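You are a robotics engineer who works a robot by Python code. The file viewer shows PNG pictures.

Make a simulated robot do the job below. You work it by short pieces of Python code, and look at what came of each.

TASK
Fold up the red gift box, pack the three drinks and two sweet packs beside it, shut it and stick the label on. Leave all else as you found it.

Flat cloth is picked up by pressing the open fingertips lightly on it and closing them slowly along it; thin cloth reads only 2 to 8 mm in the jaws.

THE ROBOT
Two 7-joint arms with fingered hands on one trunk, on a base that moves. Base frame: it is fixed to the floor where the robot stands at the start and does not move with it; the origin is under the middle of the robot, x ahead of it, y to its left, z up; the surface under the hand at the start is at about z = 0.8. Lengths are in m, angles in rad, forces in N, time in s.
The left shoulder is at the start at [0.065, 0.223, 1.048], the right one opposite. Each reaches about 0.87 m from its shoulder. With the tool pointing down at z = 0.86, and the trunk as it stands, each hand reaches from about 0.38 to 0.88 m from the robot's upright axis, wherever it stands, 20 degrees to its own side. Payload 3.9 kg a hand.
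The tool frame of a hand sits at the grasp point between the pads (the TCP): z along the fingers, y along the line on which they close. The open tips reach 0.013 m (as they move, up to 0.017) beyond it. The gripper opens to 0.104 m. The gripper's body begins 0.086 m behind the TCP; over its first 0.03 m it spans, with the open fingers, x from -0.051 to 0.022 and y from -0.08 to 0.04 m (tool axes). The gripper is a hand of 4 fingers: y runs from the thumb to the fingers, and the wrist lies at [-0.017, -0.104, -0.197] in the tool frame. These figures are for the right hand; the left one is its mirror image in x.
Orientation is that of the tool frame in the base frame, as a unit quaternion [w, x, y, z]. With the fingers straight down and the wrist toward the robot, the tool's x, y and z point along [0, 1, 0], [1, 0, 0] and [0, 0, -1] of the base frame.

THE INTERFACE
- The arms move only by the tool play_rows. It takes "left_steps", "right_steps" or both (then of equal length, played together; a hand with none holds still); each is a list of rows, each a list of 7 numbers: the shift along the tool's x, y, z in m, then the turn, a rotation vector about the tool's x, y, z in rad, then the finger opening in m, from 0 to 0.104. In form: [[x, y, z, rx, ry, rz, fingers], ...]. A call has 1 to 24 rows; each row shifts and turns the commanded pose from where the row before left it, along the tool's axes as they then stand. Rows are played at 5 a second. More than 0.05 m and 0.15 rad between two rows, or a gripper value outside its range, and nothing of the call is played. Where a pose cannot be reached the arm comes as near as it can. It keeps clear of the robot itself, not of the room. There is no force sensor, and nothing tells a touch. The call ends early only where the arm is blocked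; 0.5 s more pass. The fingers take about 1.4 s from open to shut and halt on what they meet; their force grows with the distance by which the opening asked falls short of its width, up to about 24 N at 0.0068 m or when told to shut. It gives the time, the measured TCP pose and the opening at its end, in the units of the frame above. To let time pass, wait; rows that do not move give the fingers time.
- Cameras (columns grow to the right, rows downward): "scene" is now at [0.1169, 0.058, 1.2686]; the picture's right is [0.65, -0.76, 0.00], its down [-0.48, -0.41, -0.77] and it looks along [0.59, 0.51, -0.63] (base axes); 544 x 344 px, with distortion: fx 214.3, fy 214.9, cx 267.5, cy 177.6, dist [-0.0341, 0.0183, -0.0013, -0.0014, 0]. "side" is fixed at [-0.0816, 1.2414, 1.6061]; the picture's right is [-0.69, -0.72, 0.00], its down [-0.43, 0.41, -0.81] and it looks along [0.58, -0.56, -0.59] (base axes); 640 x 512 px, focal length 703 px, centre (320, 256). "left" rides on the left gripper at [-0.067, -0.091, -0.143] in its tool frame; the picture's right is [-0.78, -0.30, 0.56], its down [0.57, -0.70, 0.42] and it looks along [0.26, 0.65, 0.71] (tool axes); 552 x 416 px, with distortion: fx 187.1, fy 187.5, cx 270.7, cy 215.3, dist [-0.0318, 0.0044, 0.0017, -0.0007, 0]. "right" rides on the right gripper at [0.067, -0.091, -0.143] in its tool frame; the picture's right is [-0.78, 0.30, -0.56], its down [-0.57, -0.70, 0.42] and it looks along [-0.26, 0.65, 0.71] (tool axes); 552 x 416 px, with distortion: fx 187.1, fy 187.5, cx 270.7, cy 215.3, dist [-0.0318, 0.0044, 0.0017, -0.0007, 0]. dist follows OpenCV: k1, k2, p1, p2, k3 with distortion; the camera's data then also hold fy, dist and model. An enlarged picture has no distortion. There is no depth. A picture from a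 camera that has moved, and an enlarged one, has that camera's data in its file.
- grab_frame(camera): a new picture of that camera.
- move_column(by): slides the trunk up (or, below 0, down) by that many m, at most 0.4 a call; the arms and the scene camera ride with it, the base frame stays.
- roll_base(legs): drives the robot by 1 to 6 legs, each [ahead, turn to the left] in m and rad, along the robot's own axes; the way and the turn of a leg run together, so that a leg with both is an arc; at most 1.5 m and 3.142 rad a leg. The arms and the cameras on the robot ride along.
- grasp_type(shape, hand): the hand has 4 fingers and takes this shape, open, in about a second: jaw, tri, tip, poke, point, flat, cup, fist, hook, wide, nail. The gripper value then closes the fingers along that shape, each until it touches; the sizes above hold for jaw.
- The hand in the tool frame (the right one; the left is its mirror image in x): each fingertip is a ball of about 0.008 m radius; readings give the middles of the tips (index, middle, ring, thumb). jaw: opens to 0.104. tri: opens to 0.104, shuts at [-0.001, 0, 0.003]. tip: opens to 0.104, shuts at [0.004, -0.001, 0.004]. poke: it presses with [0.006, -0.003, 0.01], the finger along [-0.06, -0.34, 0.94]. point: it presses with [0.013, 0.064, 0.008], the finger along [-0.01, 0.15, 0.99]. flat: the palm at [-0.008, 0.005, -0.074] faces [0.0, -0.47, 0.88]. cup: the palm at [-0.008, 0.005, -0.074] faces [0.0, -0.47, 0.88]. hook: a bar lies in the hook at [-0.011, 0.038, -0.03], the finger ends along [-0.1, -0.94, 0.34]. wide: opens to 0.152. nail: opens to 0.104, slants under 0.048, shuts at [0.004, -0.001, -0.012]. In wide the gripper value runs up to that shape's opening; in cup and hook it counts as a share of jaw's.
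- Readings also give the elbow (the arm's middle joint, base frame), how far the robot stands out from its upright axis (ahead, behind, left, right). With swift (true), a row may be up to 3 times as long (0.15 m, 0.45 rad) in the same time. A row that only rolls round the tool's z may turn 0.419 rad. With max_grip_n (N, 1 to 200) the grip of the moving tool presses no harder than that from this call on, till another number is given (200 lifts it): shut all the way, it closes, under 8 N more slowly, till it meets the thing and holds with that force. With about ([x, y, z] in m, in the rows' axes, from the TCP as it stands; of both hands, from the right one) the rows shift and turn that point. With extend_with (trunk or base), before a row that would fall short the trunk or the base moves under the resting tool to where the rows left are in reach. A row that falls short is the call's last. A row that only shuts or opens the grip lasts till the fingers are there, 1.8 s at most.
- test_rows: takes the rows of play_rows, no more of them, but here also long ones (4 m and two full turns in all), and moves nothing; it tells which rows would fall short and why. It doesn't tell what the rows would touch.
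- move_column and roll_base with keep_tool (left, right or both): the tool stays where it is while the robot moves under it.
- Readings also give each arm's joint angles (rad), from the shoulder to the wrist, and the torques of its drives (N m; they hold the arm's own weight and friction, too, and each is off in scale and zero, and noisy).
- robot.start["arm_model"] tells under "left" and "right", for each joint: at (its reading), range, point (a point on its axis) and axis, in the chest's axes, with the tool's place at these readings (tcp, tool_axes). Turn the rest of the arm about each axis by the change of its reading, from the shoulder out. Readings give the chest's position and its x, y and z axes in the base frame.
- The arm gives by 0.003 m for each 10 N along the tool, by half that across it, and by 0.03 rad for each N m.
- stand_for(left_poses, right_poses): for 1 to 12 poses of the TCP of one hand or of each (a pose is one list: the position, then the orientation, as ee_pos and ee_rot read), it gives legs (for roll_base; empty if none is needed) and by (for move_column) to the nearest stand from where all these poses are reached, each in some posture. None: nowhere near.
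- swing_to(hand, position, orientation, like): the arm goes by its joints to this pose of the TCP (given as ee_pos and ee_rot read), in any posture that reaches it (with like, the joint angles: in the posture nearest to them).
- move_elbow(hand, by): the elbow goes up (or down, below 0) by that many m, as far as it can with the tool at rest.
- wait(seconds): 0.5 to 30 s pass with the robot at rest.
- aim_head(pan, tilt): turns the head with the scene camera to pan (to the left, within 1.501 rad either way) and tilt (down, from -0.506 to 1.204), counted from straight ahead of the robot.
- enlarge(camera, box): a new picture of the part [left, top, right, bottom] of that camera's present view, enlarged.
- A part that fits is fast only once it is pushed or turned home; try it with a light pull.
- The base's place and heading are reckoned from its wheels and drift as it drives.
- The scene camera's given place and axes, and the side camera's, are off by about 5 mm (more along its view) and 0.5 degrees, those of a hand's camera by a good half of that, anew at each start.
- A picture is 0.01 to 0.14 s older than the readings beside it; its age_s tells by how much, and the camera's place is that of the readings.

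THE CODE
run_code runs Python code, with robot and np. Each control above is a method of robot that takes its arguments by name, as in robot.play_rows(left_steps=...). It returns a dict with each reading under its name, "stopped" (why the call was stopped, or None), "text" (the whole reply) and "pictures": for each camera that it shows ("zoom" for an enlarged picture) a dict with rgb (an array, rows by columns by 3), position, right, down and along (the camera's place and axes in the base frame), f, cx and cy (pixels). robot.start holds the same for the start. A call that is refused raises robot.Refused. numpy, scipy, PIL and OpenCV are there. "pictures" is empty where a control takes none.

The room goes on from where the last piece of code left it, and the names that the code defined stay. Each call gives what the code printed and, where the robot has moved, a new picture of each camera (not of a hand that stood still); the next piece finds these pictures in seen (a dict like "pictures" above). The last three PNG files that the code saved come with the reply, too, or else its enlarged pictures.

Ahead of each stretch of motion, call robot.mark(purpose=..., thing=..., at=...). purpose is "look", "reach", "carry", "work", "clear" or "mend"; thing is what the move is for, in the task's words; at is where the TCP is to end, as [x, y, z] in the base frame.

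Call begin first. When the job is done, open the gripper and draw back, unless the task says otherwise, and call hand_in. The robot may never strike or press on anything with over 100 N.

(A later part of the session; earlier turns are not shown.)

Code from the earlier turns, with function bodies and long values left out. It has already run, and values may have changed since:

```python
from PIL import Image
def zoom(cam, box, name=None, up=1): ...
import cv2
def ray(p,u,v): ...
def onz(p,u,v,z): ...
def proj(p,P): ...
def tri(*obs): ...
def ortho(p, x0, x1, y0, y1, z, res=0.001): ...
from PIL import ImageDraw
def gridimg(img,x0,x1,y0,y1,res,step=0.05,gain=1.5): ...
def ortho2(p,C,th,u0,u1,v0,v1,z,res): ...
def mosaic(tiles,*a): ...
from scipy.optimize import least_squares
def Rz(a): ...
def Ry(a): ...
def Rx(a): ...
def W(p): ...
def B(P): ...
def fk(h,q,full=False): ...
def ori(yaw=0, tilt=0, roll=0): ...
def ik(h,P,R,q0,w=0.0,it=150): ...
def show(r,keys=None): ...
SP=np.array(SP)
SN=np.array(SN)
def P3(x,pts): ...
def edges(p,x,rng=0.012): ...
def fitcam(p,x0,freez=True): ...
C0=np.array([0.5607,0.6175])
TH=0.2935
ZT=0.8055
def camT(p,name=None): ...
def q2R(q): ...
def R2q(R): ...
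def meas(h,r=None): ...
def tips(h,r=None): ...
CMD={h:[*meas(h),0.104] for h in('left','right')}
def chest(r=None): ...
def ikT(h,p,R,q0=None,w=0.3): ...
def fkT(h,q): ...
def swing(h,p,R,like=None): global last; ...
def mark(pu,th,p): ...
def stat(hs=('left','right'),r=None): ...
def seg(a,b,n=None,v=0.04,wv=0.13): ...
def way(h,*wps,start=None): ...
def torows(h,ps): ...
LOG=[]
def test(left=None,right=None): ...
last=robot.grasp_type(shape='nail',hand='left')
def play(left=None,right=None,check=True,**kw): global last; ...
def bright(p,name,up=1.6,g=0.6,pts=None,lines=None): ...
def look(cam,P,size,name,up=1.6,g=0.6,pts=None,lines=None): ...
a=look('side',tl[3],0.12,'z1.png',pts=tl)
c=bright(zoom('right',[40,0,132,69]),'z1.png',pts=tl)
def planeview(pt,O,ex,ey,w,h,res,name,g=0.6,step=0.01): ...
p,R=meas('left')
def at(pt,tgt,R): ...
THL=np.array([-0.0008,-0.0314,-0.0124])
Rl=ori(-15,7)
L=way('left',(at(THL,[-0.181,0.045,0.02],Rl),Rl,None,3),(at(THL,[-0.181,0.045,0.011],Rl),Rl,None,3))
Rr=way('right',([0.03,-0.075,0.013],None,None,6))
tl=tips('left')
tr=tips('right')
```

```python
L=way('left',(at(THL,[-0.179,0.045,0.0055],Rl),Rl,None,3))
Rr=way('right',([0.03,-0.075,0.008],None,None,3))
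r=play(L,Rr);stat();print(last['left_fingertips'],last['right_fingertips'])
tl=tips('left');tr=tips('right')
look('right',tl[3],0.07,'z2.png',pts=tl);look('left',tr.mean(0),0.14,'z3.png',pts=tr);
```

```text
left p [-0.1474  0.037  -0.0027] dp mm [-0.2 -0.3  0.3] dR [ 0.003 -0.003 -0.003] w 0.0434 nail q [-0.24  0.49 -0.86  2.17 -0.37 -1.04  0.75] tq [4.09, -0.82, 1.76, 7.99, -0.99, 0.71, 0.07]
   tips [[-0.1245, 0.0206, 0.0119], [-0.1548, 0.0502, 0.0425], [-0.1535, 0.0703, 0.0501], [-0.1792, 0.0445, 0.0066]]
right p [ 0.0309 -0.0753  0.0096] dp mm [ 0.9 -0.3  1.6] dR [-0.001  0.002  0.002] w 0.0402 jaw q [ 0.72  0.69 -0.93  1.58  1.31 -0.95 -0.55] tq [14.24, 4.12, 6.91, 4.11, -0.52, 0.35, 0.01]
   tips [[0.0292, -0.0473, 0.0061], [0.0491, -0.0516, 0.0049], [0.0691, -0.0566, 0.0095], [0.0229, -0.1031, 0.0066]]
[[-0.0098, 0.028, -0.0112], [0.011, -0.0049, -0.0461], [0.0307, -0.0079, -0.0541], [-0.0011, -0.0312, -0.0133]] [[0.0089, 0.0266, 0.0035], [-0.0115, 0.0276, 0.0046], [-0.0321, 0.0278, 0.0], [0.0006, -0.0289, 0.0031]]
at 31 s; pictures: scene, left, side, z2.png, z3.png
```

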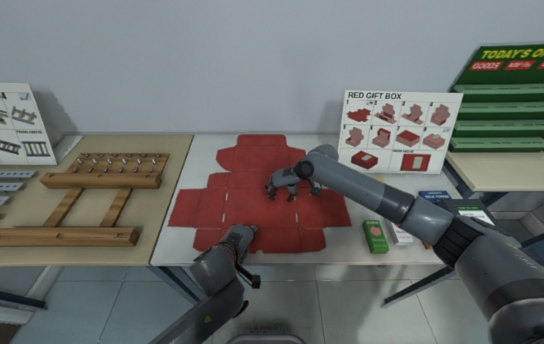

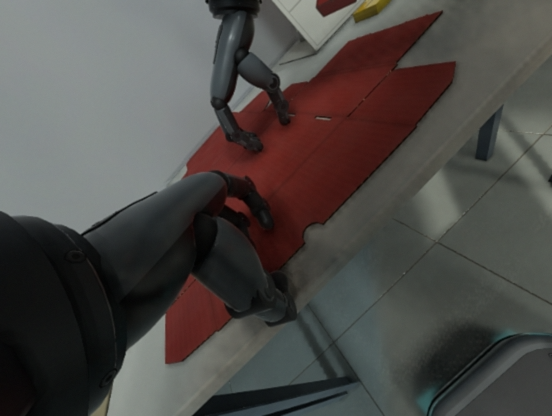

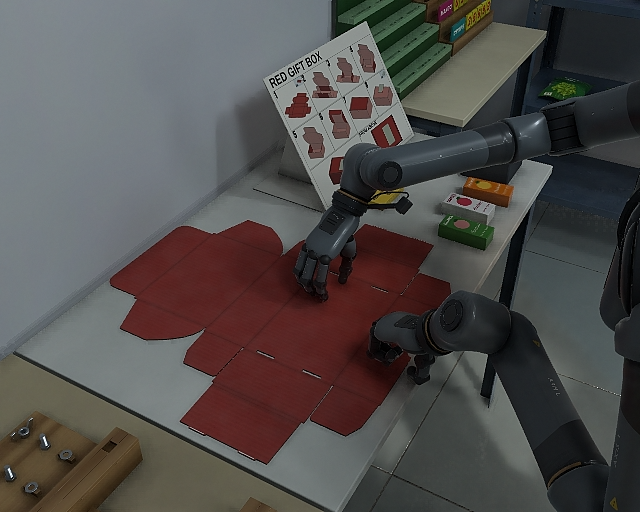

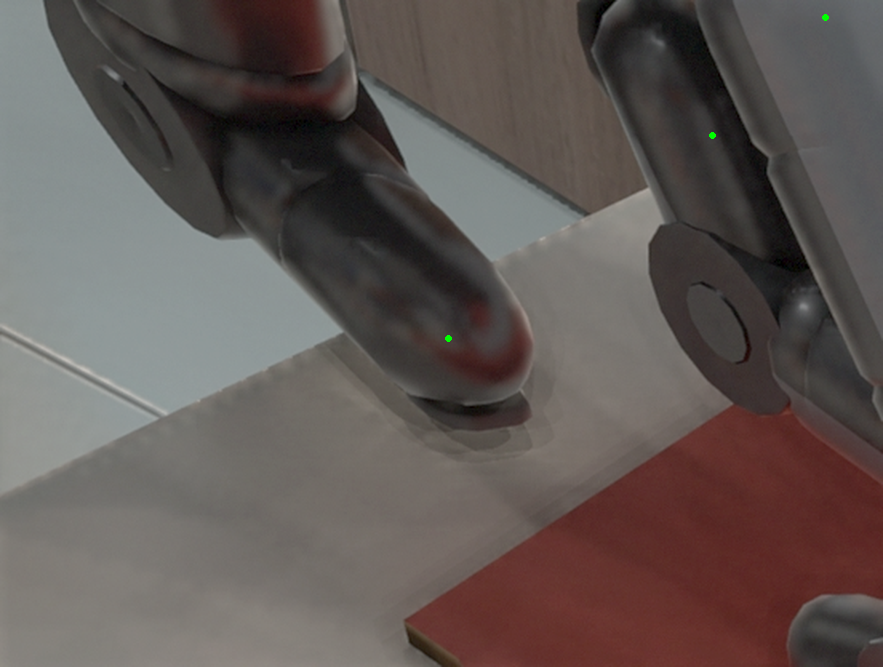

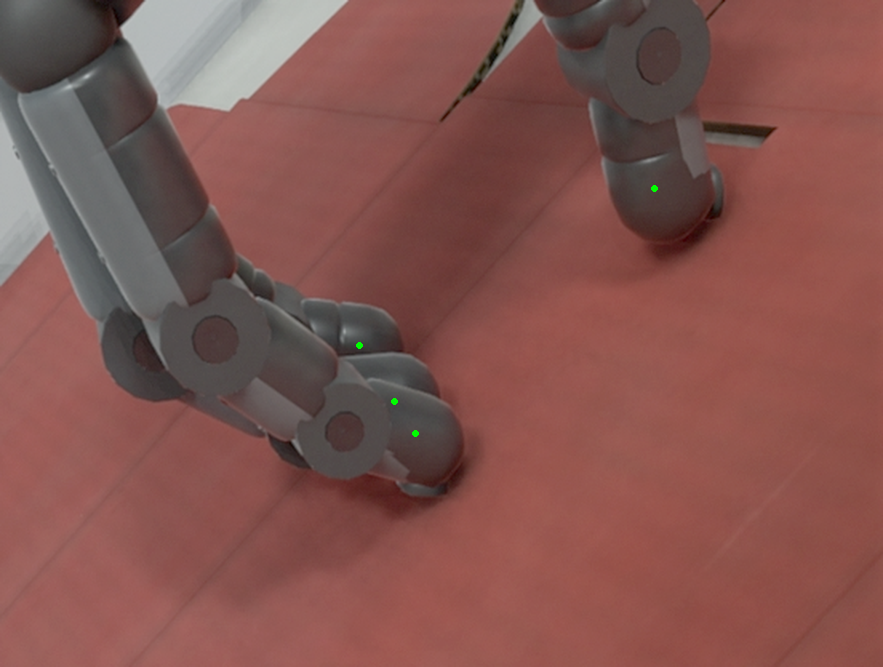

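```python
for h in CMD: CMD[h][0]=CMD[h][0]+[0,0,ZT-0.8]
ZT=0.8
def force(h,r1,r0):
    q=np.array(r1[h+'_joint angles']);p,R,pts,ax=fk(h,q,True);c,A=chest(r1)
    J=np.cross(ax,p-pts);d=np.array(r1[h+'_joint torques'])-np.array(r0[h+'_joint torques'])
    w=np.array([1,1,1,1.5,3,3,3.]);return np.round(-A@np.linalg.lstsq(J*w[:,None],d*w,rcond=None)[0],1)
ref=LOG[-2]
THL=np.array([-0.0011,-0.0312,-0.0133])
mark('work','red gift box front wall',at(THL,[-0.162,0.045,0.008],Rl))
L=way('left',(at(THL,[-0.178,0.045,0.008],Rl),Rl,None,2),(at(THL,[-0.162,0.045,0.008],Rl),Rl,None,6))
Rr=way('right',([0.03,-0.075,0.009],None,None,2))
r=play(L,Rr);stat();print(last['left_fingertips'],last['right_fingertips']);print(force('left',r,ref),force('right',r,ref))
tl=tips('left');tr=tips('right')
look('right',tl[3],0.07,'z2.png',pts=tl);look('side',tl[3],0.12,'z1.png',pts=tl);
```

```text
left p [-0.1331  0.0383  0.0001] dp mm [-2.9  0.7  1.5] dR [ 0.002  0.003 -0.003] w 0.0445 nail q [-0.2   0.48 -0.84  2.14 -0.33 -1.04  0.74] tq [5.89, -0.86, 2.39, 7.0, -1.21, 1.12, 0.03]
   tips [[-0.1101, 0.0219, 0.0145], [-0.1402, 0.0516, 0.0453], [-0.1388, 0.0717, 0.0529], [-0.165, 0.0465, 0.0089]]
right p [ 0.0312 -0.0751  0.0152] dp mm [ 1.2 -0.1  6.2] dR [ 0.001 -0.002  0.002] w 0.0397 jaw q [ 0.72  0.69 -0.93  1.58  1.31 -0.94 -0.56] tq [11.29, 1.96, 3.7, 3.3, -0.05, -0.36, -0.06]
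   tips [[0.0299, -0.0458, 0.0116], [0.0482, -0.052, 0.0114], [0.0694, -0.0565, 0.0153], [0.0255, -0.1025, 0.0123]]
[[-0.0098, 0.028, -0.0112], [0.011, -0.0049, -0.0461], [0.0307, -0.0079, -0.0541], [-0.0005, -0.0316, -0.0126]] [[0.0088, 0.028, 0.0036], [-0.0105, 0.0267, 0.0039], [-0.0321, 0.0278, 0.0], [-0.0015, -0.0279, 0.0028]]
[-7.3  2.1  3.9] [ 1.  -1.7 10.3]
at 33 s; pictures: scene, left, side, z2.png, z1.png
```

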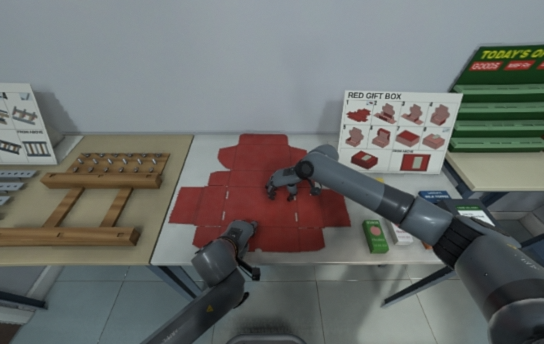

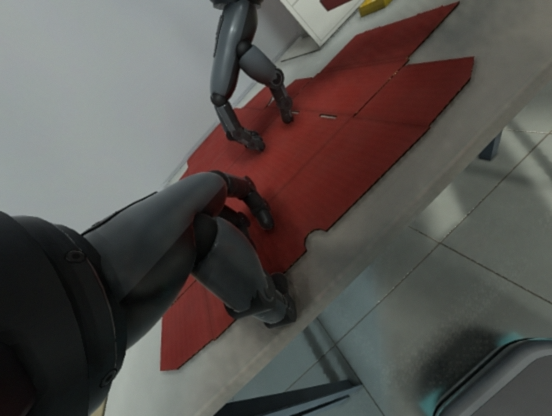

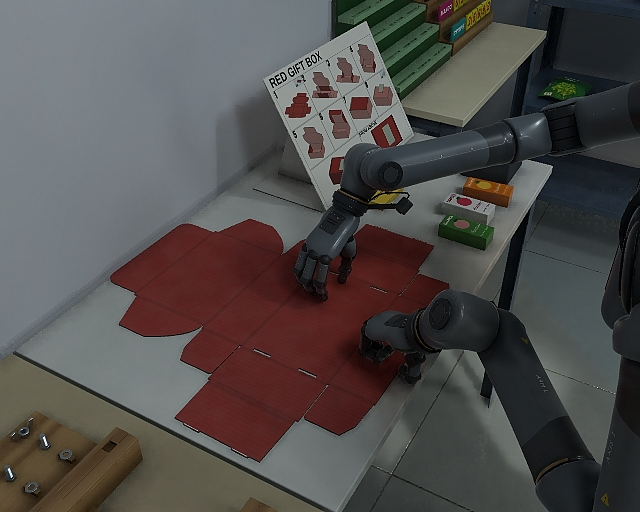

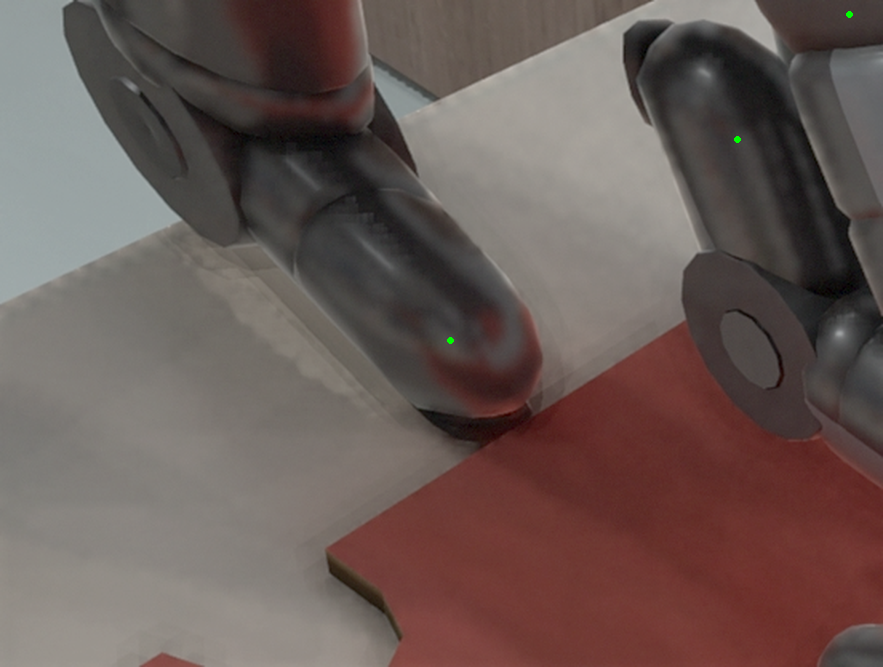

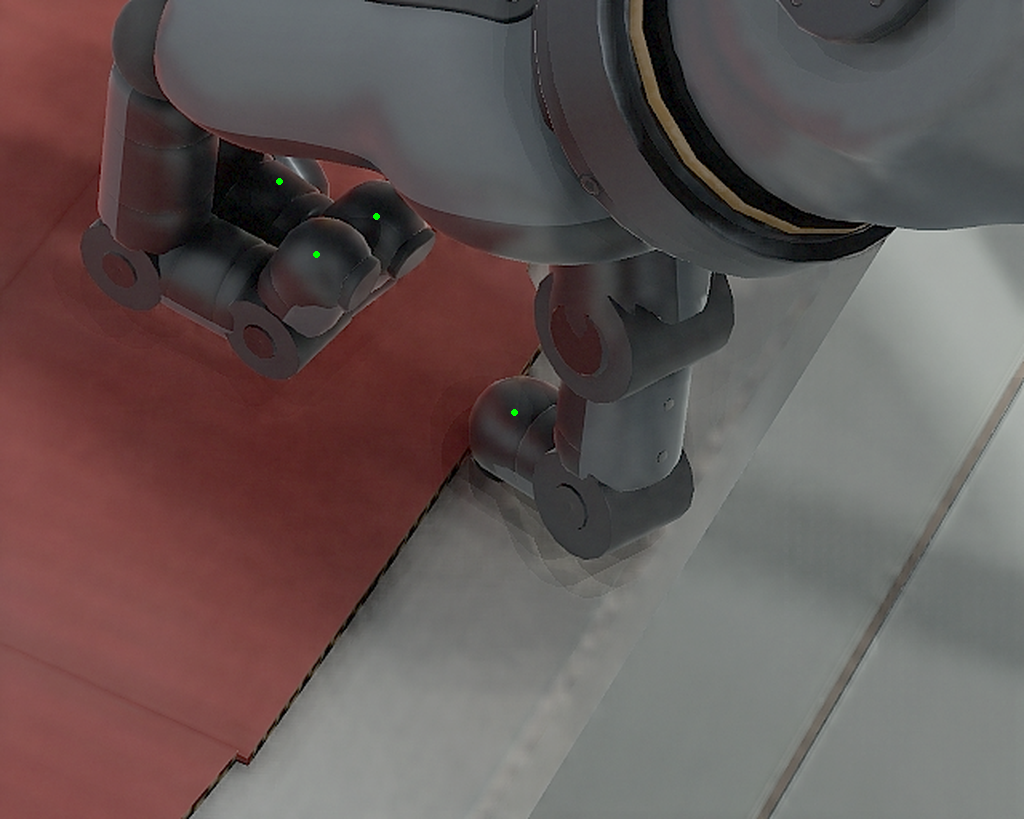

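```python
L=way('left',(None,None,None,2),(at(THL,[-0.1605,0.045,0.011],Rl),Rl,None,2),(at(THL,[-0.157,0.045,0.022],Rl),Rl,None,5))
Rr=way('right',([0.03,-0.075,0.004],None,None,2))
r=play(L,Rr);stat();print(last['left_fingertips'],last['right_fingertips']);print(force('left',r,ref),force('right',r,ref))
tl=tips('left');tr=tips('right')
look('right',tl[3],0.07,'z2.png',pts=tl);look('side',tl[3],0.12,'z1.png',pts=tl);
```

```text
left p [-0.1258  0.0383  0.0133] dp mm [-0.6  0.7  0.7] dR [ 0.004 -0.005 -0.003] w 0.0438 nail q [-0.18  0.47 -0.83  2.16 -0.3  -1.07  0.72] tq [4.96, -0.86, 1.85, 8.24, -1.03, 0.65, 0.03]
   tips [[-0.1029, 0.0219, 0.0279], [-0.1333, 0.0515, 0.0585], [-0.132, 0.0715, 0.0661], [-0.1566, 0.0457, 0.0223]]
right p [ 0.0324 -0.0737  0.017 ] dp mm [ 2.4  1.3 13. ] dR [-0.005 -0.003  0.002] w 0.0371 jaw q [ 0.73  0.68 -0.93  1.57  1.31 -0.95 -0.56] tq [5.92, 2.66, -0.06, 0.69, -0.03, -0.75, -0.19]
   tips [[0.031, -0.0444, 0.0133], [0.0494, -0.0506, 0.013], [0.0705, -0.0551, 0.017], [0.025, -0.1008, 0.0133]]
[[-0.0098, 0.028, -0.0112], [0.011, -0.0049, -0.0461], [0.0307, -0.0079, -0.0541], [-0.0009, -0.0303, -0.0129]] [[0.0088, 0.028, 0.0036], [-0.0105, 0.0267, 0.0039], [-0.0321, 0.0278, 0.0], [0.0002, -0.0281, 0.0038]]
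[-1.2  0.4 -0.3] [-0.6 -2.7 22. ]
at 36 s; pictures: scene, left, side, z2.png, z1.png
```

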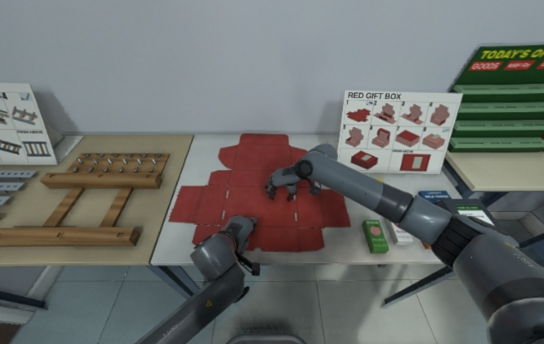

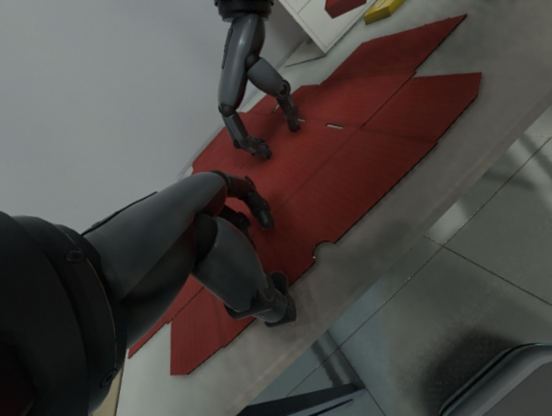

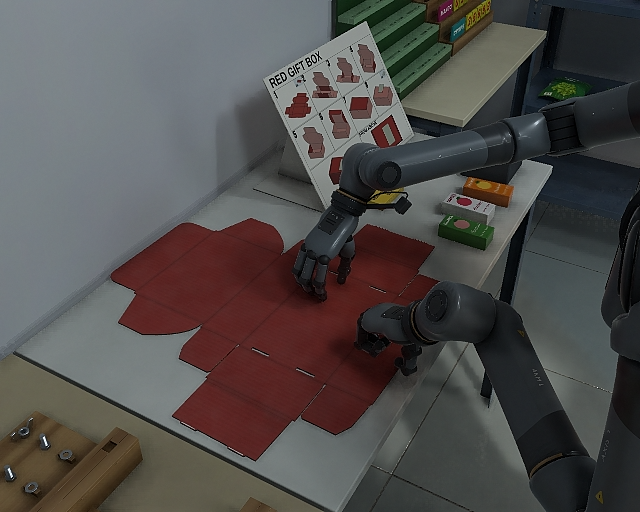

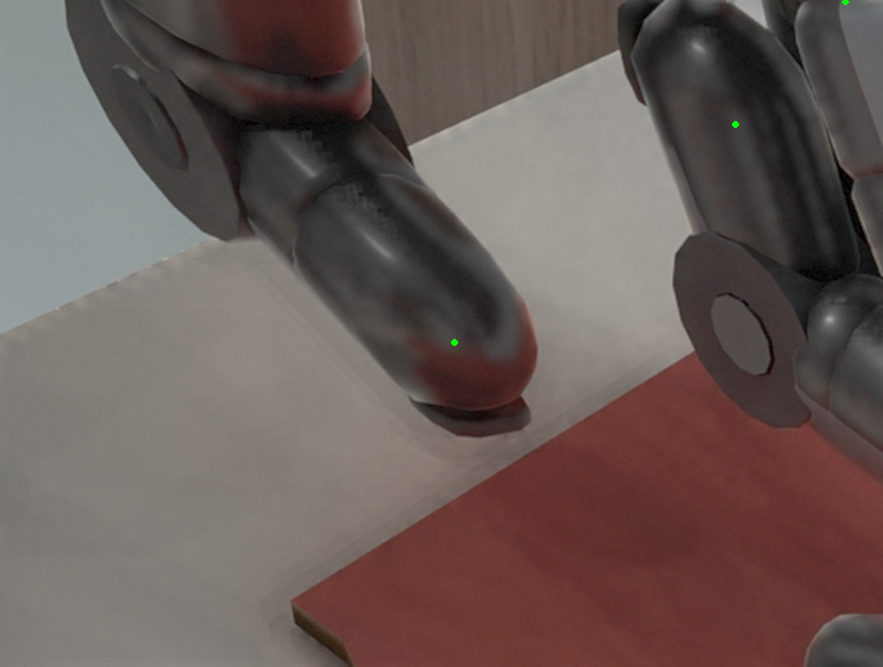

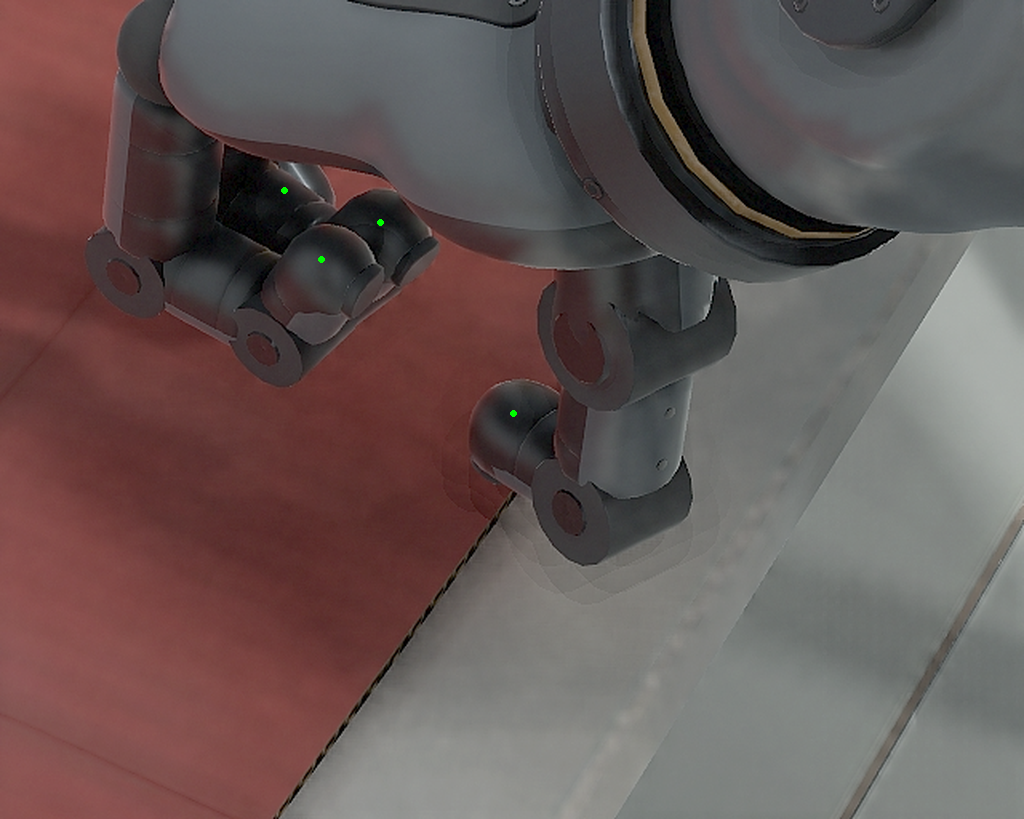

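```python
look('side',[-0.12,0.17,0],0.16,'z1.png');look('left',[-0.15,-0.08,0],0.25,'z2.png');
def fitT(pt,x0,z=0.0025,use=None,rgs=(0.02,0.008,0.005)):
    x=np.array([x0[0],x0[1],z,x0[2]])
    for rg in rgs:
        E=edges(pt,x,rg)
        if use is not None:E=E[use(SP[E[:,0].astype(int)])]
        idx=E[:,0].astype(int);P=np.array([onz(pt,u,v,z) for u,v in E[:,1:]])[:,:2]
        res=lambda y:(((P-y[:2])@Rz(y[2])[:2,:2]-SP[idx])*SN[idx]).sum(1)
        s=least_squares(res,x[[0,1,3]],loss='soft_l1',f_scale=0.0005);x[[0,1,3]]=s.x
    return s.x,np.c_[SP[idx],s.fun*1000]
x,e=fitT(camT(zoom('side',[100,200,460,480])),[0.005,0,-0.04]);print(x);print(e[e[:,0]<-0.08])
x,e=fitT(camT(zoom('scene',[160,125,360,260])),[0.005,0,-0.04]);print(x);print(e[e[:,0]<-0.08])
```

```text
[ 0.0068  0.0007 -0.0324]
[[-0.1647  0.04    0.4148]
 [-0.1647  0.06    0.6786]
 [-0.1647  0.08    0.495 ]
 [-0.1647  0.1     0.6794]
 [-0.1647  0.12    0.3763]
 [-0.1625  0.13    0.3656]
 [-0.1619  0.1384  0.698 ]
 [-0.1612  0.1468  0.5579]
 [-0.1606  0.1552  0.6817]
 [-0.1599  0.1636  0.7389]
 [-0.1593  0.172   0.7328]
 [-0.143   0.2018  1.2197]
 [-0.1328  0.2018  1.4373]
 [-0.1226  0.2018  1.2998]
 [-0.1124  0.2018  1.5427]
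 [-0.1022  0.2018  1.6374]
 [-0.092   0.2018  1.524 ]
 [-0.1226 -0.2018  0.6862]
 [-0.1124 -0.2018  0.9488]
 [-0.1022 -0.2018  0.9468]
 [-0.092  -0.2018  0.7518]]
[ 0.0147  0.0077 -0.0386]
[[-0.1647  0.02    1.3127]
 [-0.1647 -0.02    1.2724]
 [-0.1647 -0.04    1.2486]
 [-0.1647 -0.06    1.0696]
 [-0.1647 -0.08    1.1247]
 [-0.1647 -0.1     0.8667]
 [-0.1647 -0.12    0.8083]
 [-0.1625 -0.13    1.4352]
 [-0.1619 -0.1384  1.0622]
 [-0.1612 -0.1468  1.2627]
 [-0.1606 -0.1552  0.8657]
 [-0.1599 -0.1636  0.8688]
 [-0.1593 -0.172   1.0149]
 [-0.143   0.2018 -2.1593]
 [-0.1328  0.2018 -2.3724]
 [-0.1226  0.2018 -2.0091]
 [-0.1124  0.2018 -2.1462]
 [-0.1022  0.2018 -1.9363]
 [-0.092   0.2018 -2.0559]]
at 36 s; pictures: z1.png, z2.png
```

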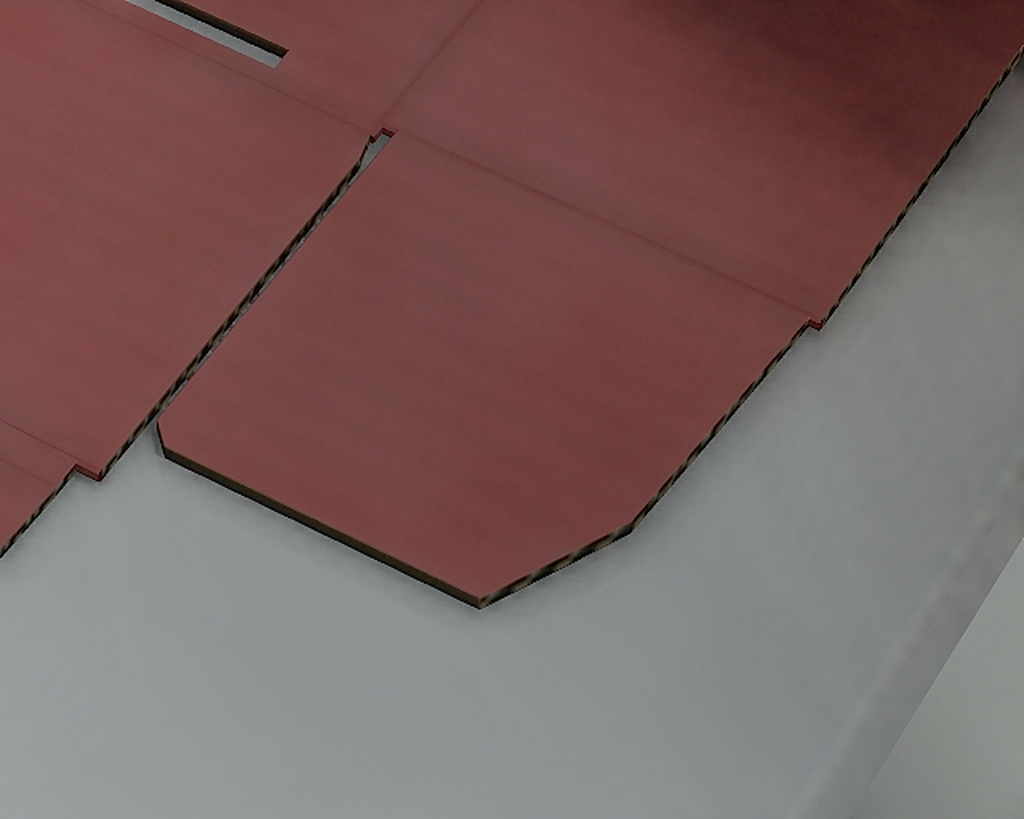

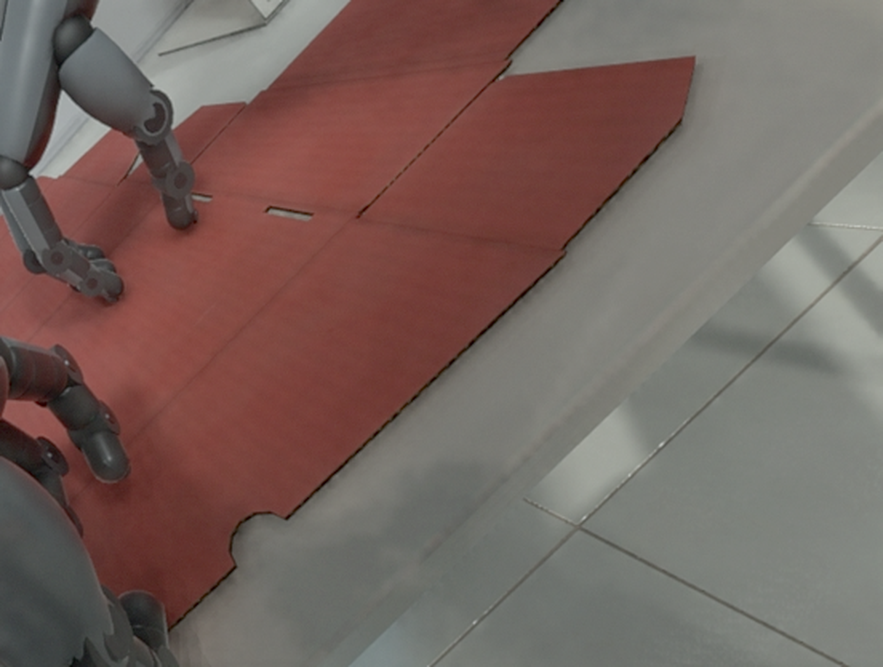

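```python
for yaw,tilt in[(-20,35),(-35,35),(-45,40)]:
    R=ori(yaw,tilt)
    for du in(0,0.06):
        p=at(THL,[-0.24+du,0.06,-0.013],R)
        q,e=ikT('left',p,R,np.array(last['left_joint angles']),0.05);P,R_,pts=fkT('left',q)
        print(yaw,tilt,du,np.round(q,2),round(e,4),'elb',np.round(pts[3],2),'wr',np.round(pts[5],2),'idx',np.round(p+R@[-0.0098,0.028,-0.0112],3))
    test(way('left',(at(THL,[-0.24,0.06,-0.013],R),R,None)))
# table edge
pt=camT(zoom('side',[300,300,480,444]))
planeview(pt,[-0.18,0.1,0],[0,-1,0],[1,0,0],0.25,0.1,0.00025,'z1.png')
print(last['stands out'])
```

```text
-20 35 0 [-0.97  0.04 -0.51  2.   -0.99  0.18  0.65] 0.0 elb [-0.7   0.16  0.24] wr [-0.39  0.13  0.1 ] idx [-0.196  0.035  0.019]
-20 35 0.06 [-0.73  0.12 -0.48  1.92 -1.14  0.05  0.96] 0.0 elb [-0.65  0.2   0.19] wr [-0.33  0.13  0.1 ] idx [-0.136  0.035  0.019]
left every row is in reach
left fingertips at the last pose, as now bent (base frame): [[0.362, 0.594, 0.82], [0.318, 0.618, 0.83], [0.312, 0.637, 0.835], [0.314, 0.607, 0.787]]
-35 35 0 [-0.75  0.44 -0.58  2.03 -0.82  0.13  0.75] 0.0 elb [-0.66  0.29  0.22] wr [-0.36  0.17  0.1 ] idx [-0.204  0.024  0.019]
-35 35 0.06 [-0.52  0.51 -0.63  1.97 -0.66  0.    0.76] 0.0 elb [-0.6   0.32  0.19] wr [-0.3   0.17  0.1 ] idx [-0.144  0.024  0.019]
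left every row is in reach
left fingertips at the last pose, as now bent (base frame): [[0.357, 0.582, 0.82], [0.321, 0.616, 0.83], [0.32, 0.636, 0.835], [0.314, 0.607, 0.787]]
-45 40 0 [-0.65  0.6  -0.62  2.   -0.58  0.26  0.61] 0.0 elb [-0.63  0.33  0.22] wr [-0.35  0.2   0.08] idx [-0.213  0.021  0.023]
-45 40 0.06 [-0.44  0.63 -0.66  1.93 -0.45  0.18  0.63] 0.0 elb [-0.58  0.35  0.2 ] wr [-0.29  0.2   0.08] idx [-0.153  0.021  0.023]
left every row is in reach
left fingertips at the last pose, as now bent (base frame): [[0.35, 0.576, 0.824], [0.319, 0.616, 0.83], [0.321, 0.637, 0.834], [0.314, 0.607, 0.787]]
[0.63, 0.235, 0.409, 0.438]
at 36 s; pictures: scene, side, z1.png
```

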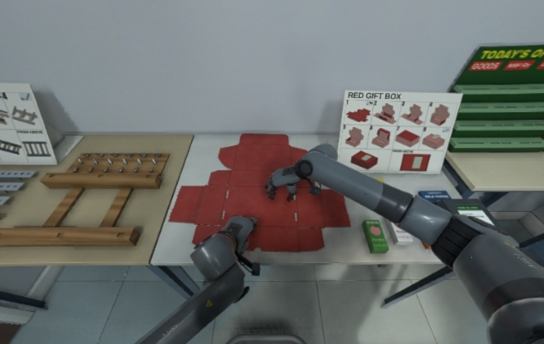

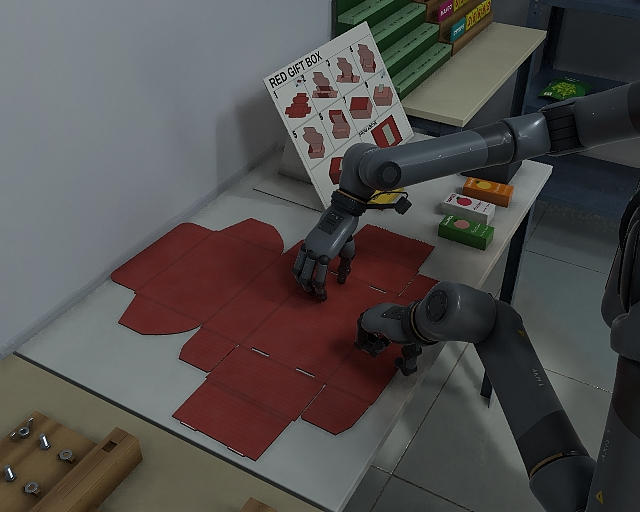

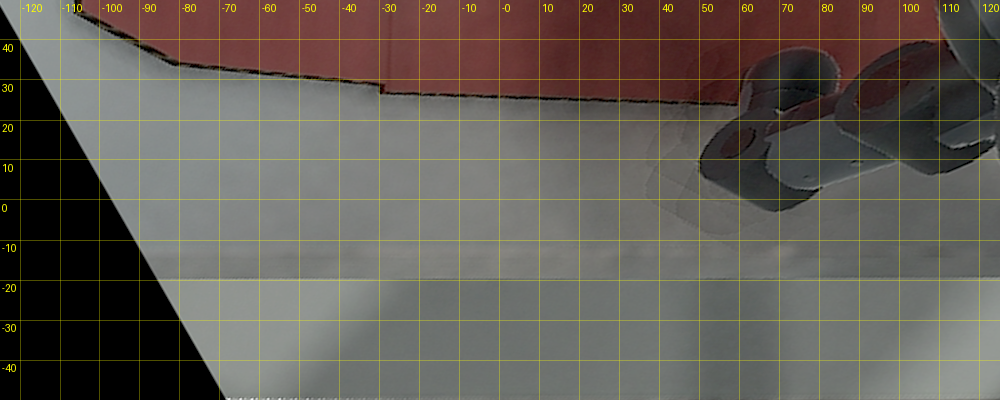

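```python
Rl=ori(-35,34)
mark('mend','red gift box',[-0.048,-0.055,0.009])
Rr=way('right',([0.028,-0.07,0.028],ori(78),0.06,2),([0.017,-0.055,0.028],ori(83,-1),0.104,4),([0.017,-0.055,0.017],None,None,2),([0.017,-0.055,0.009],None,None,2))
L=way('left',(at(THL,[-0.2,0.06,0.035],ori(-25,20)),ori(-25,20),None,4),(at(THL,[-0.25,0.075,0.02],Rl),Rl,None,6))
r=play(L,Rr);stat(['right'])
Rr=way('right',([-0.046,-0.055,0.009],ori(84.8,-1),None,8))
L=way('left',(at(THL,[-0.25,0.075,-0.014],Rl),Rl,None,8))
r=play(L,Rr);stat();print(force('right',r,ref))
x,e=fitT(camT(zoom('side',[100,200,500,512])),[-0.056,0,0]);print(x,len(e),np.std(e[:,2]))
tl=tips('left');look('side',tl[3],0.14,'z1.png',pts=tl);
```

```text
right p [ 0.0185 -0.0538  0.0146] dp mm [1.5 1.2 5.6] dR [ 0.022 -0.007  0.001] w 0.0981 jaw q [ 0.74  0.65 -0.94  1.56  1.37 -0.99 -0.68] tq [11.27, 3.67, 4.52, 2.74, -0.52, -0.06, -0.13]
   tips [[0.0137, 0.0046, 0.0122], [0.0367, 0.0031, 0.0117], [0.0603, 0.0002, 0.0142], [0.0119, -0.1132, 0.0128]]
left p [-0.2224  0.0571 -0.0072] dp mm [-0.3  0.3  0.4] dR [-0.004 -0.001 -0.003] w 0.0438 nail q [-0.78  0.49 -0.58  2.06 -0.7   0.12  0.65] tq [-3.11, 0.73, 0.04, 7.99, -0.39, 0.92, 0.02]
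   tips [[-0.2142, 0.0394, 0.0178], [-0.2405, 0.0834, 0.0282], [-0.2348, 0.1035, 0.033], [-0.2493, 0.0749, -0.0135]]
right p [-0.0444 -0.0515  0.014 ] dp mm [1.6 3.5 5. ] dR [ 0.023 -0.015 -0.008] w 0.0984 jaw q [ 0.64  0.76 -0.98  1.83  1.26 -0.95 -0.55] tq [9.48, 4.67, 3.34, 3.2, -0.07, -1.19, -0.09]
   tips [[-0.0505, 0.0068, 0.0115], [-0.0272, 0.0064, 0.01], [-0.0039, 0.0034, 0.0139], [-0.0497, -0.111, 0.0121]]
[4.2 2.3 9.6]
[ 0.7666 -0.0262 -0.0361] 16 1.1407723865781536
at 41 s; pictures: scene, right, left, side, z1.png
```

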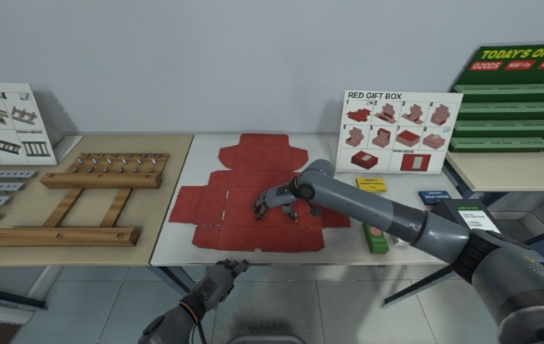

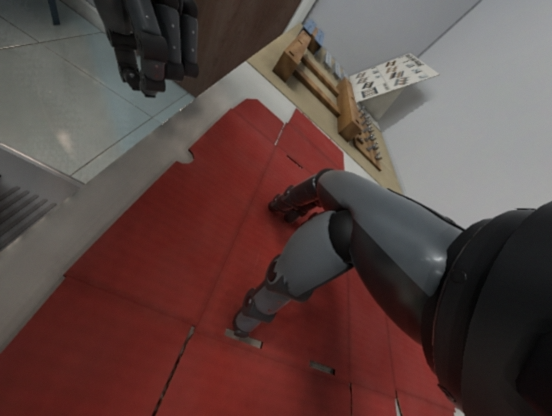

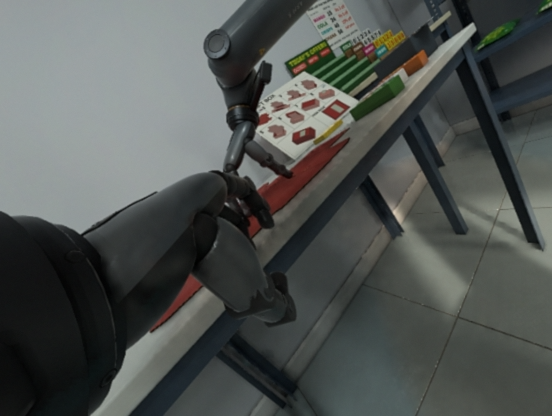

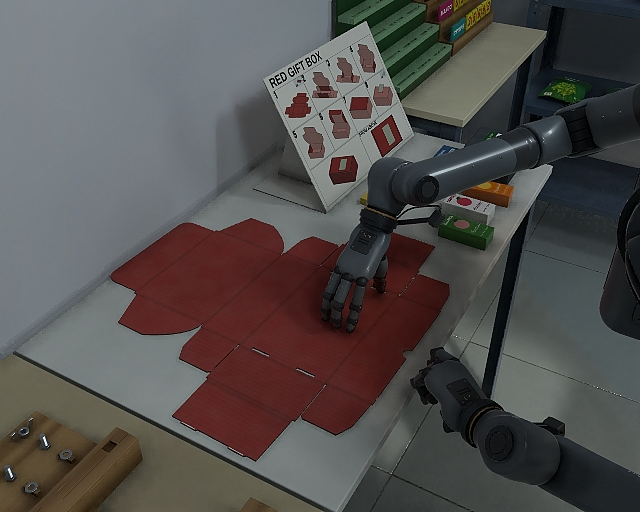

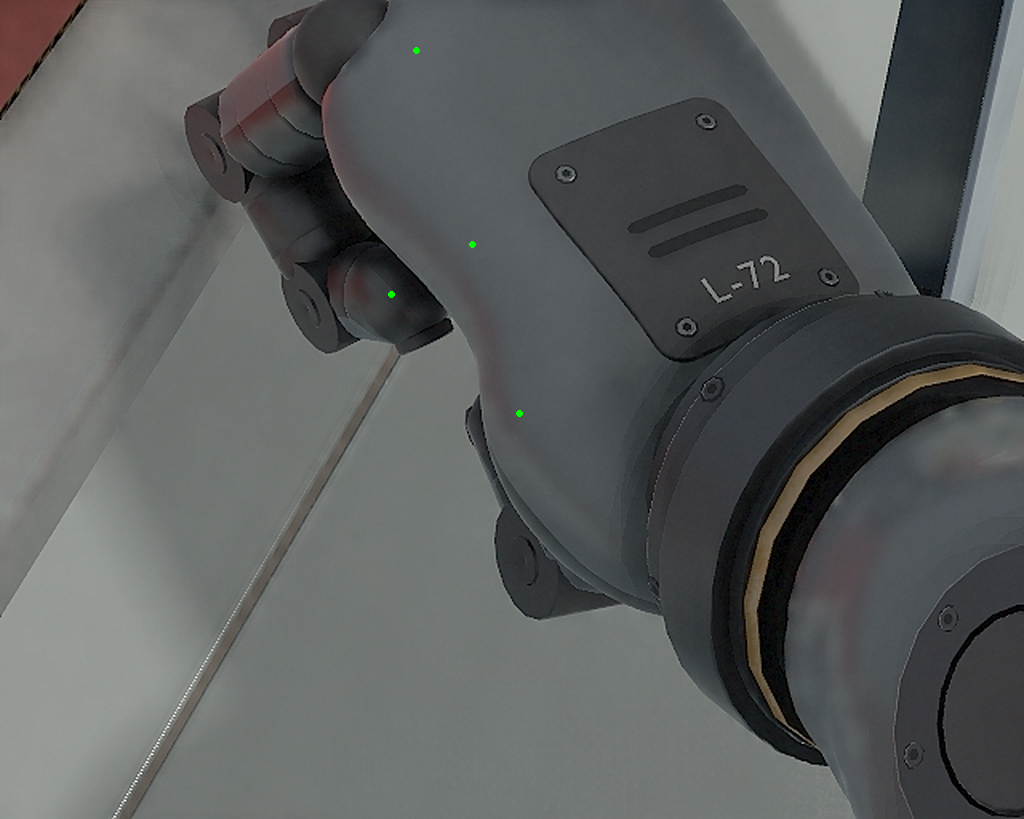

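```python
IXL=np.array([-0.0098,0.028,-0.0112]);IXR=np.array([0.009,0.028,0.0037])
Rh=ori(0,-4)
mark('mend','red gift box',at(IXR,[0.092,-0.235,0.0085],Rh))
Rr=way('right',([-0.046,-0.06,0.04],None,0.1,2),(at(IXR,[0.092,-0.235,0.04],Rh),Rh,0.04,13),(at(IXR,[0.092,-0.235,0.0085],Rh),None,None,4))
L=way('left',(at(THL,[-0.25,0.08,0.04],Rl),Rl,None,3),(at(IXL,[0.108,0.245,0.04],Rh),Rh,None,12),(at(IXL,[0.108,0.245,0.0085],Rh),None,None,4))
r=play(L,Rr);stat()
tl=tips('left');tr=tips('right');look('side',tl[0],0.12,'z1.png',pts=tl);look('side',tr[0],0.14,'z2.png',pts=tr);look('right',tr[0],0.1,'z3.png',pts=tr);
```

```text
left p [0.0782 0.2564 0.0002] dp mm [-1.1  1.6  0.9] dR [0.001 0.003 0.002] w 0.0438 nail q [ 0.46  0.91 -0.79  1.62  0.56 -0.93  0.81] tq [14.22, 6.5, 7.67, 4.24, -1.02, 0.59, 0.05]
   tips [[0.107, 0.2467, 0.0093], [0.0767, 0.2674, 0.0465], [0.0742, 0.2871, 0.0548], [0.049, 0.2555, 0.0153]]
right p [ 0.0639 -0.2433  0.0147] dp mm [-0.4  0.7  0.6] dR [0.    0.    0.002] w 0.0411 jaw q [ 0.41  0.78 -0.72  1.71  0.44 -1.09  0.83] tq [12.49, 6.02, 6.52, 5.72, -1.05, 0.44, -0.07]
   tips [[0.0906, -0.2348, 0.0085], [0.0917, -0.2543, 0.0082], [0.0919, -0.2751, 0.0118], [0.0351, -0.2436, 0.0145]]
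at 46 s; pictures: scene, right, left, side, z1.png, z2.png, z3.png
```

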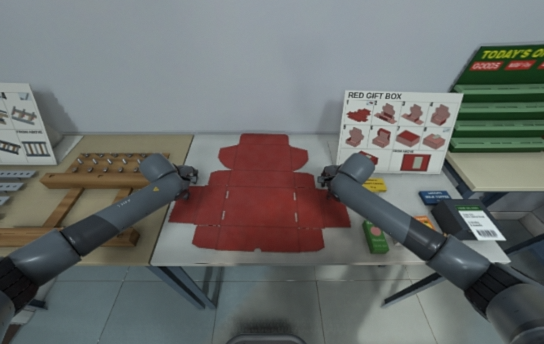

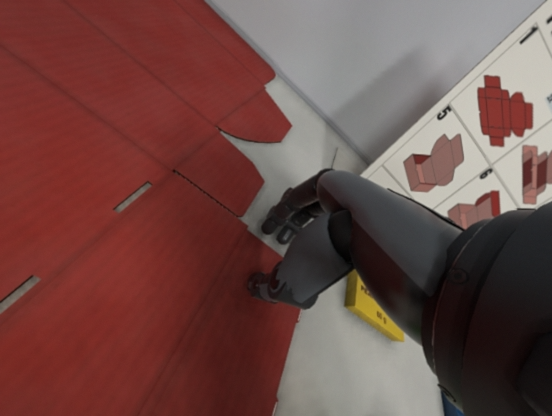

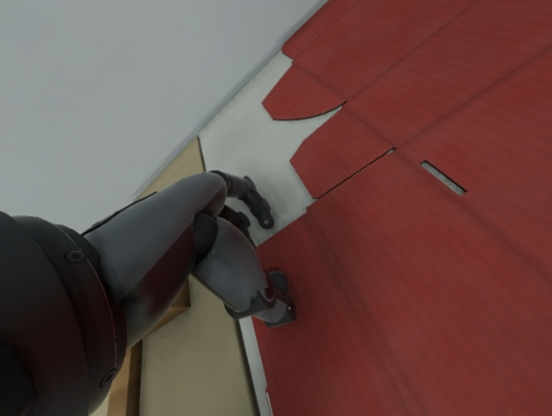

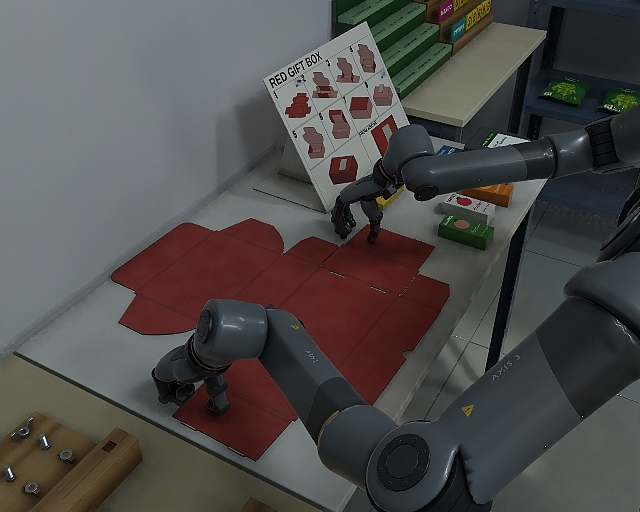

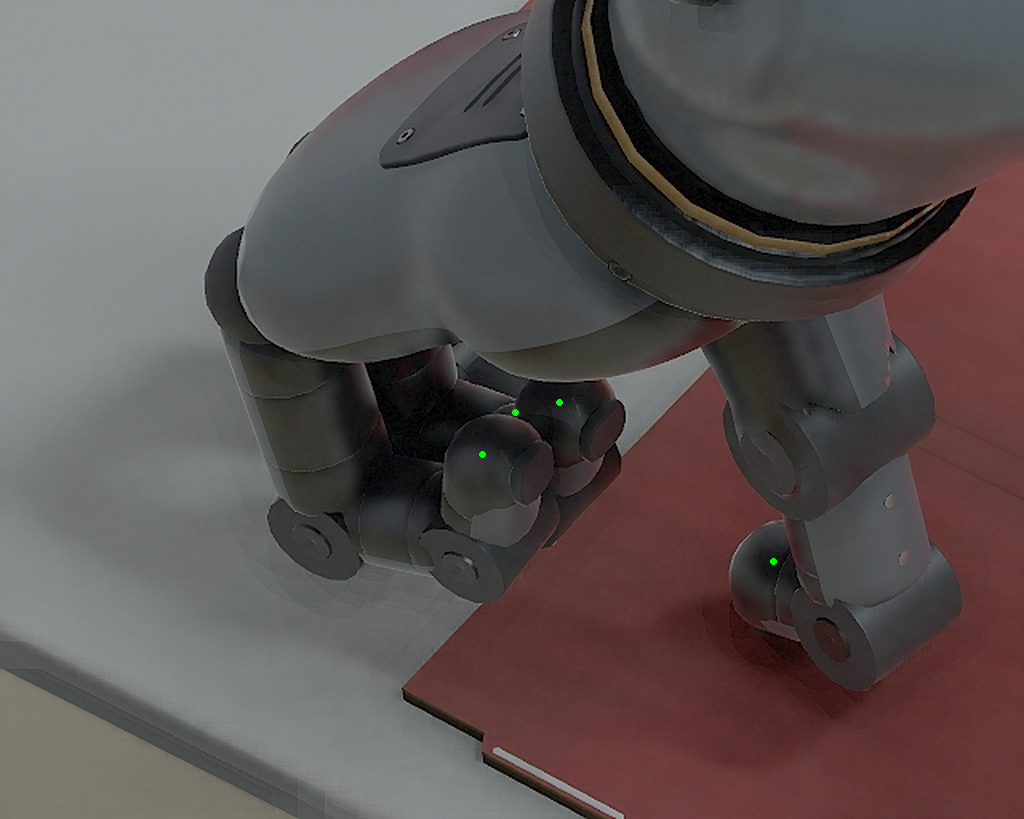

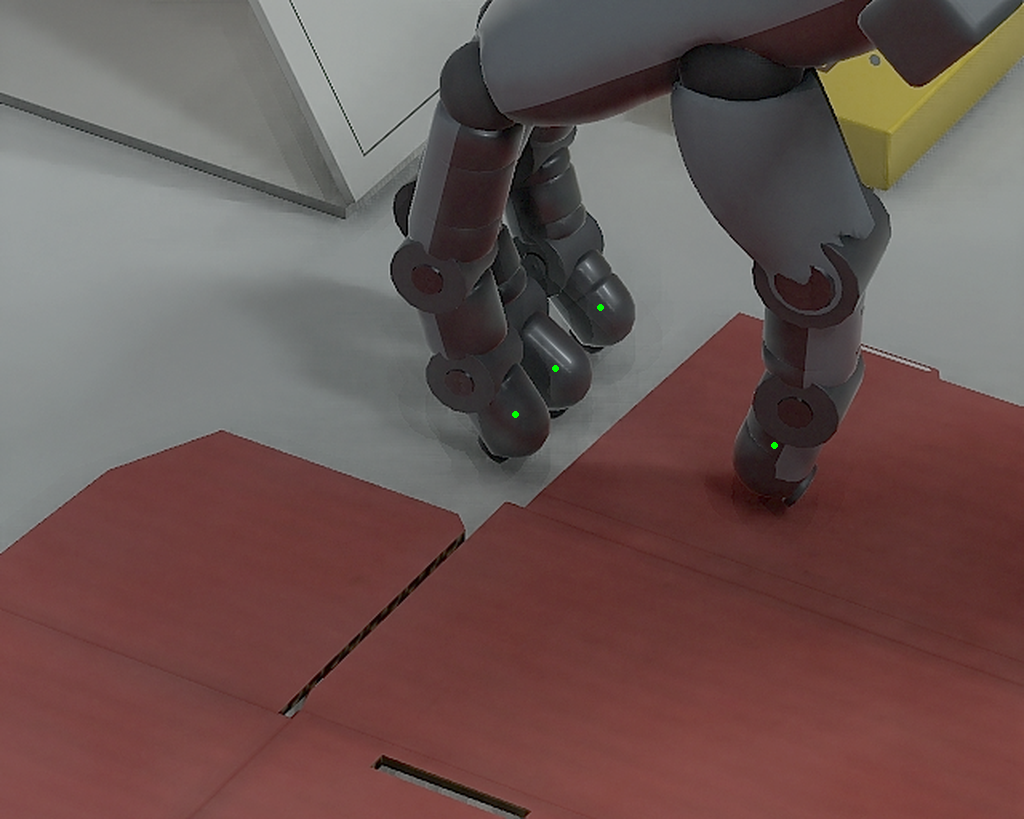

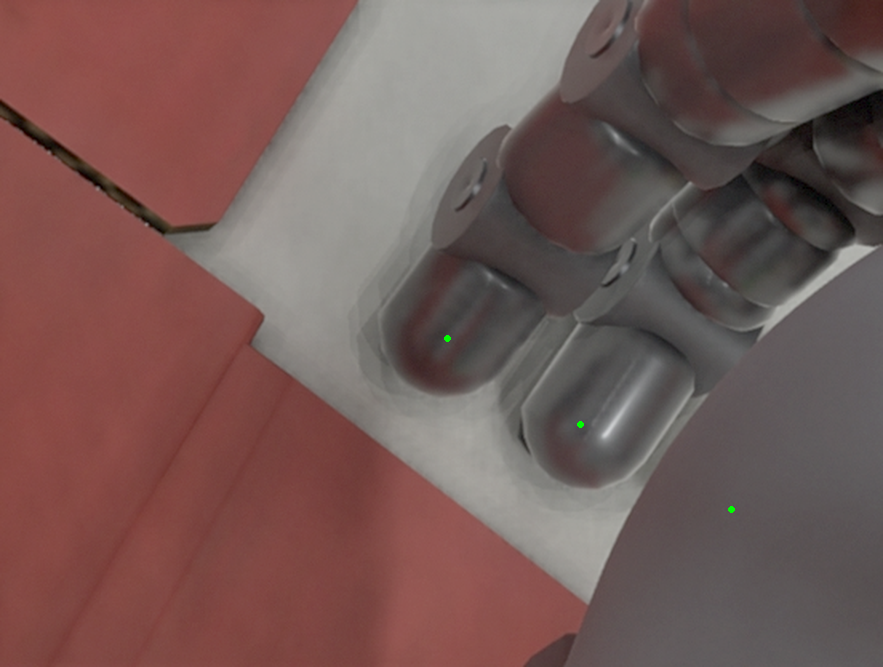

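```python
mark('work','red gift box',at(IXR,[0.021,-0.235,0.007],Rh))
Rr=way('right',(at(IXR,[0.088,-0.235,0.007],Rh),None,None,2),(at(IXR,[0.021,-0.235,0.007],Rh),None,None,9))
L=way('left',(at(IXL,[0.102,0.245,0.007],Rh),None,None,2),(at(IXL,[0.021,0.245,0.007],Rh),None,None,9))
r=play(L,Rr);stat()
zz=camT(zoom('side',[100,200,500,512]))
try:
    x,e=fitT(zz,[-0.06,0,0]);print(x,len(e),np.std(e[:,2]))
except Exception as ex:print(ex)
tl=tips('left');tr=tips('right');look('side',tr[0],0.14,'z2.png',pts=tr);look('left',tl[0],0.1,'z3.png',pts=tl);
```

```text
left p [-0.0089  0.2562 -0.001 ] dp mm [-1.1  1.4  1.2] dR [0.001 0.003 0.002] w 0.0441 nail q [ 0.21  1.07 -0.74  1.93  0.44 -0.94  0.96] tq [11.17, 6.79, 7.16, 4.31, -0.87, 0.36, -0.01]
   tips [[0.0209, 0.2471, 0.0092], [-0.0104, 0.2672, 0.0453], [-0.0129, 0.2869, 0.0536], [-0.0381, 0.2553, 0.0141]]
right p [-0.005  -0.2437  0.0149] dp mm [1.7 0.3 2.3] dR [-0.    -0.005  0.   ] w 0.0401 jaw q [ 0.22  0.88 -0.7   1.97  0.35 -1.12  0.92] tq [8.52, 6.06, 5.09, 4.54, -0.48, -0.15, -0.17]
   tips [[0.0219, -0.2353, 0.0073], [0.0227, -0.2548, 0.0086], [0.0229, -0.2755, 0.0122], [-0.0339, -0.2439, 0.0146]]
[-0.0619 -0.0045  0.0096] 107 0.5986611805473665
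at 48 s; pictures: scene, right, left, side, z2.png, z3.png
```

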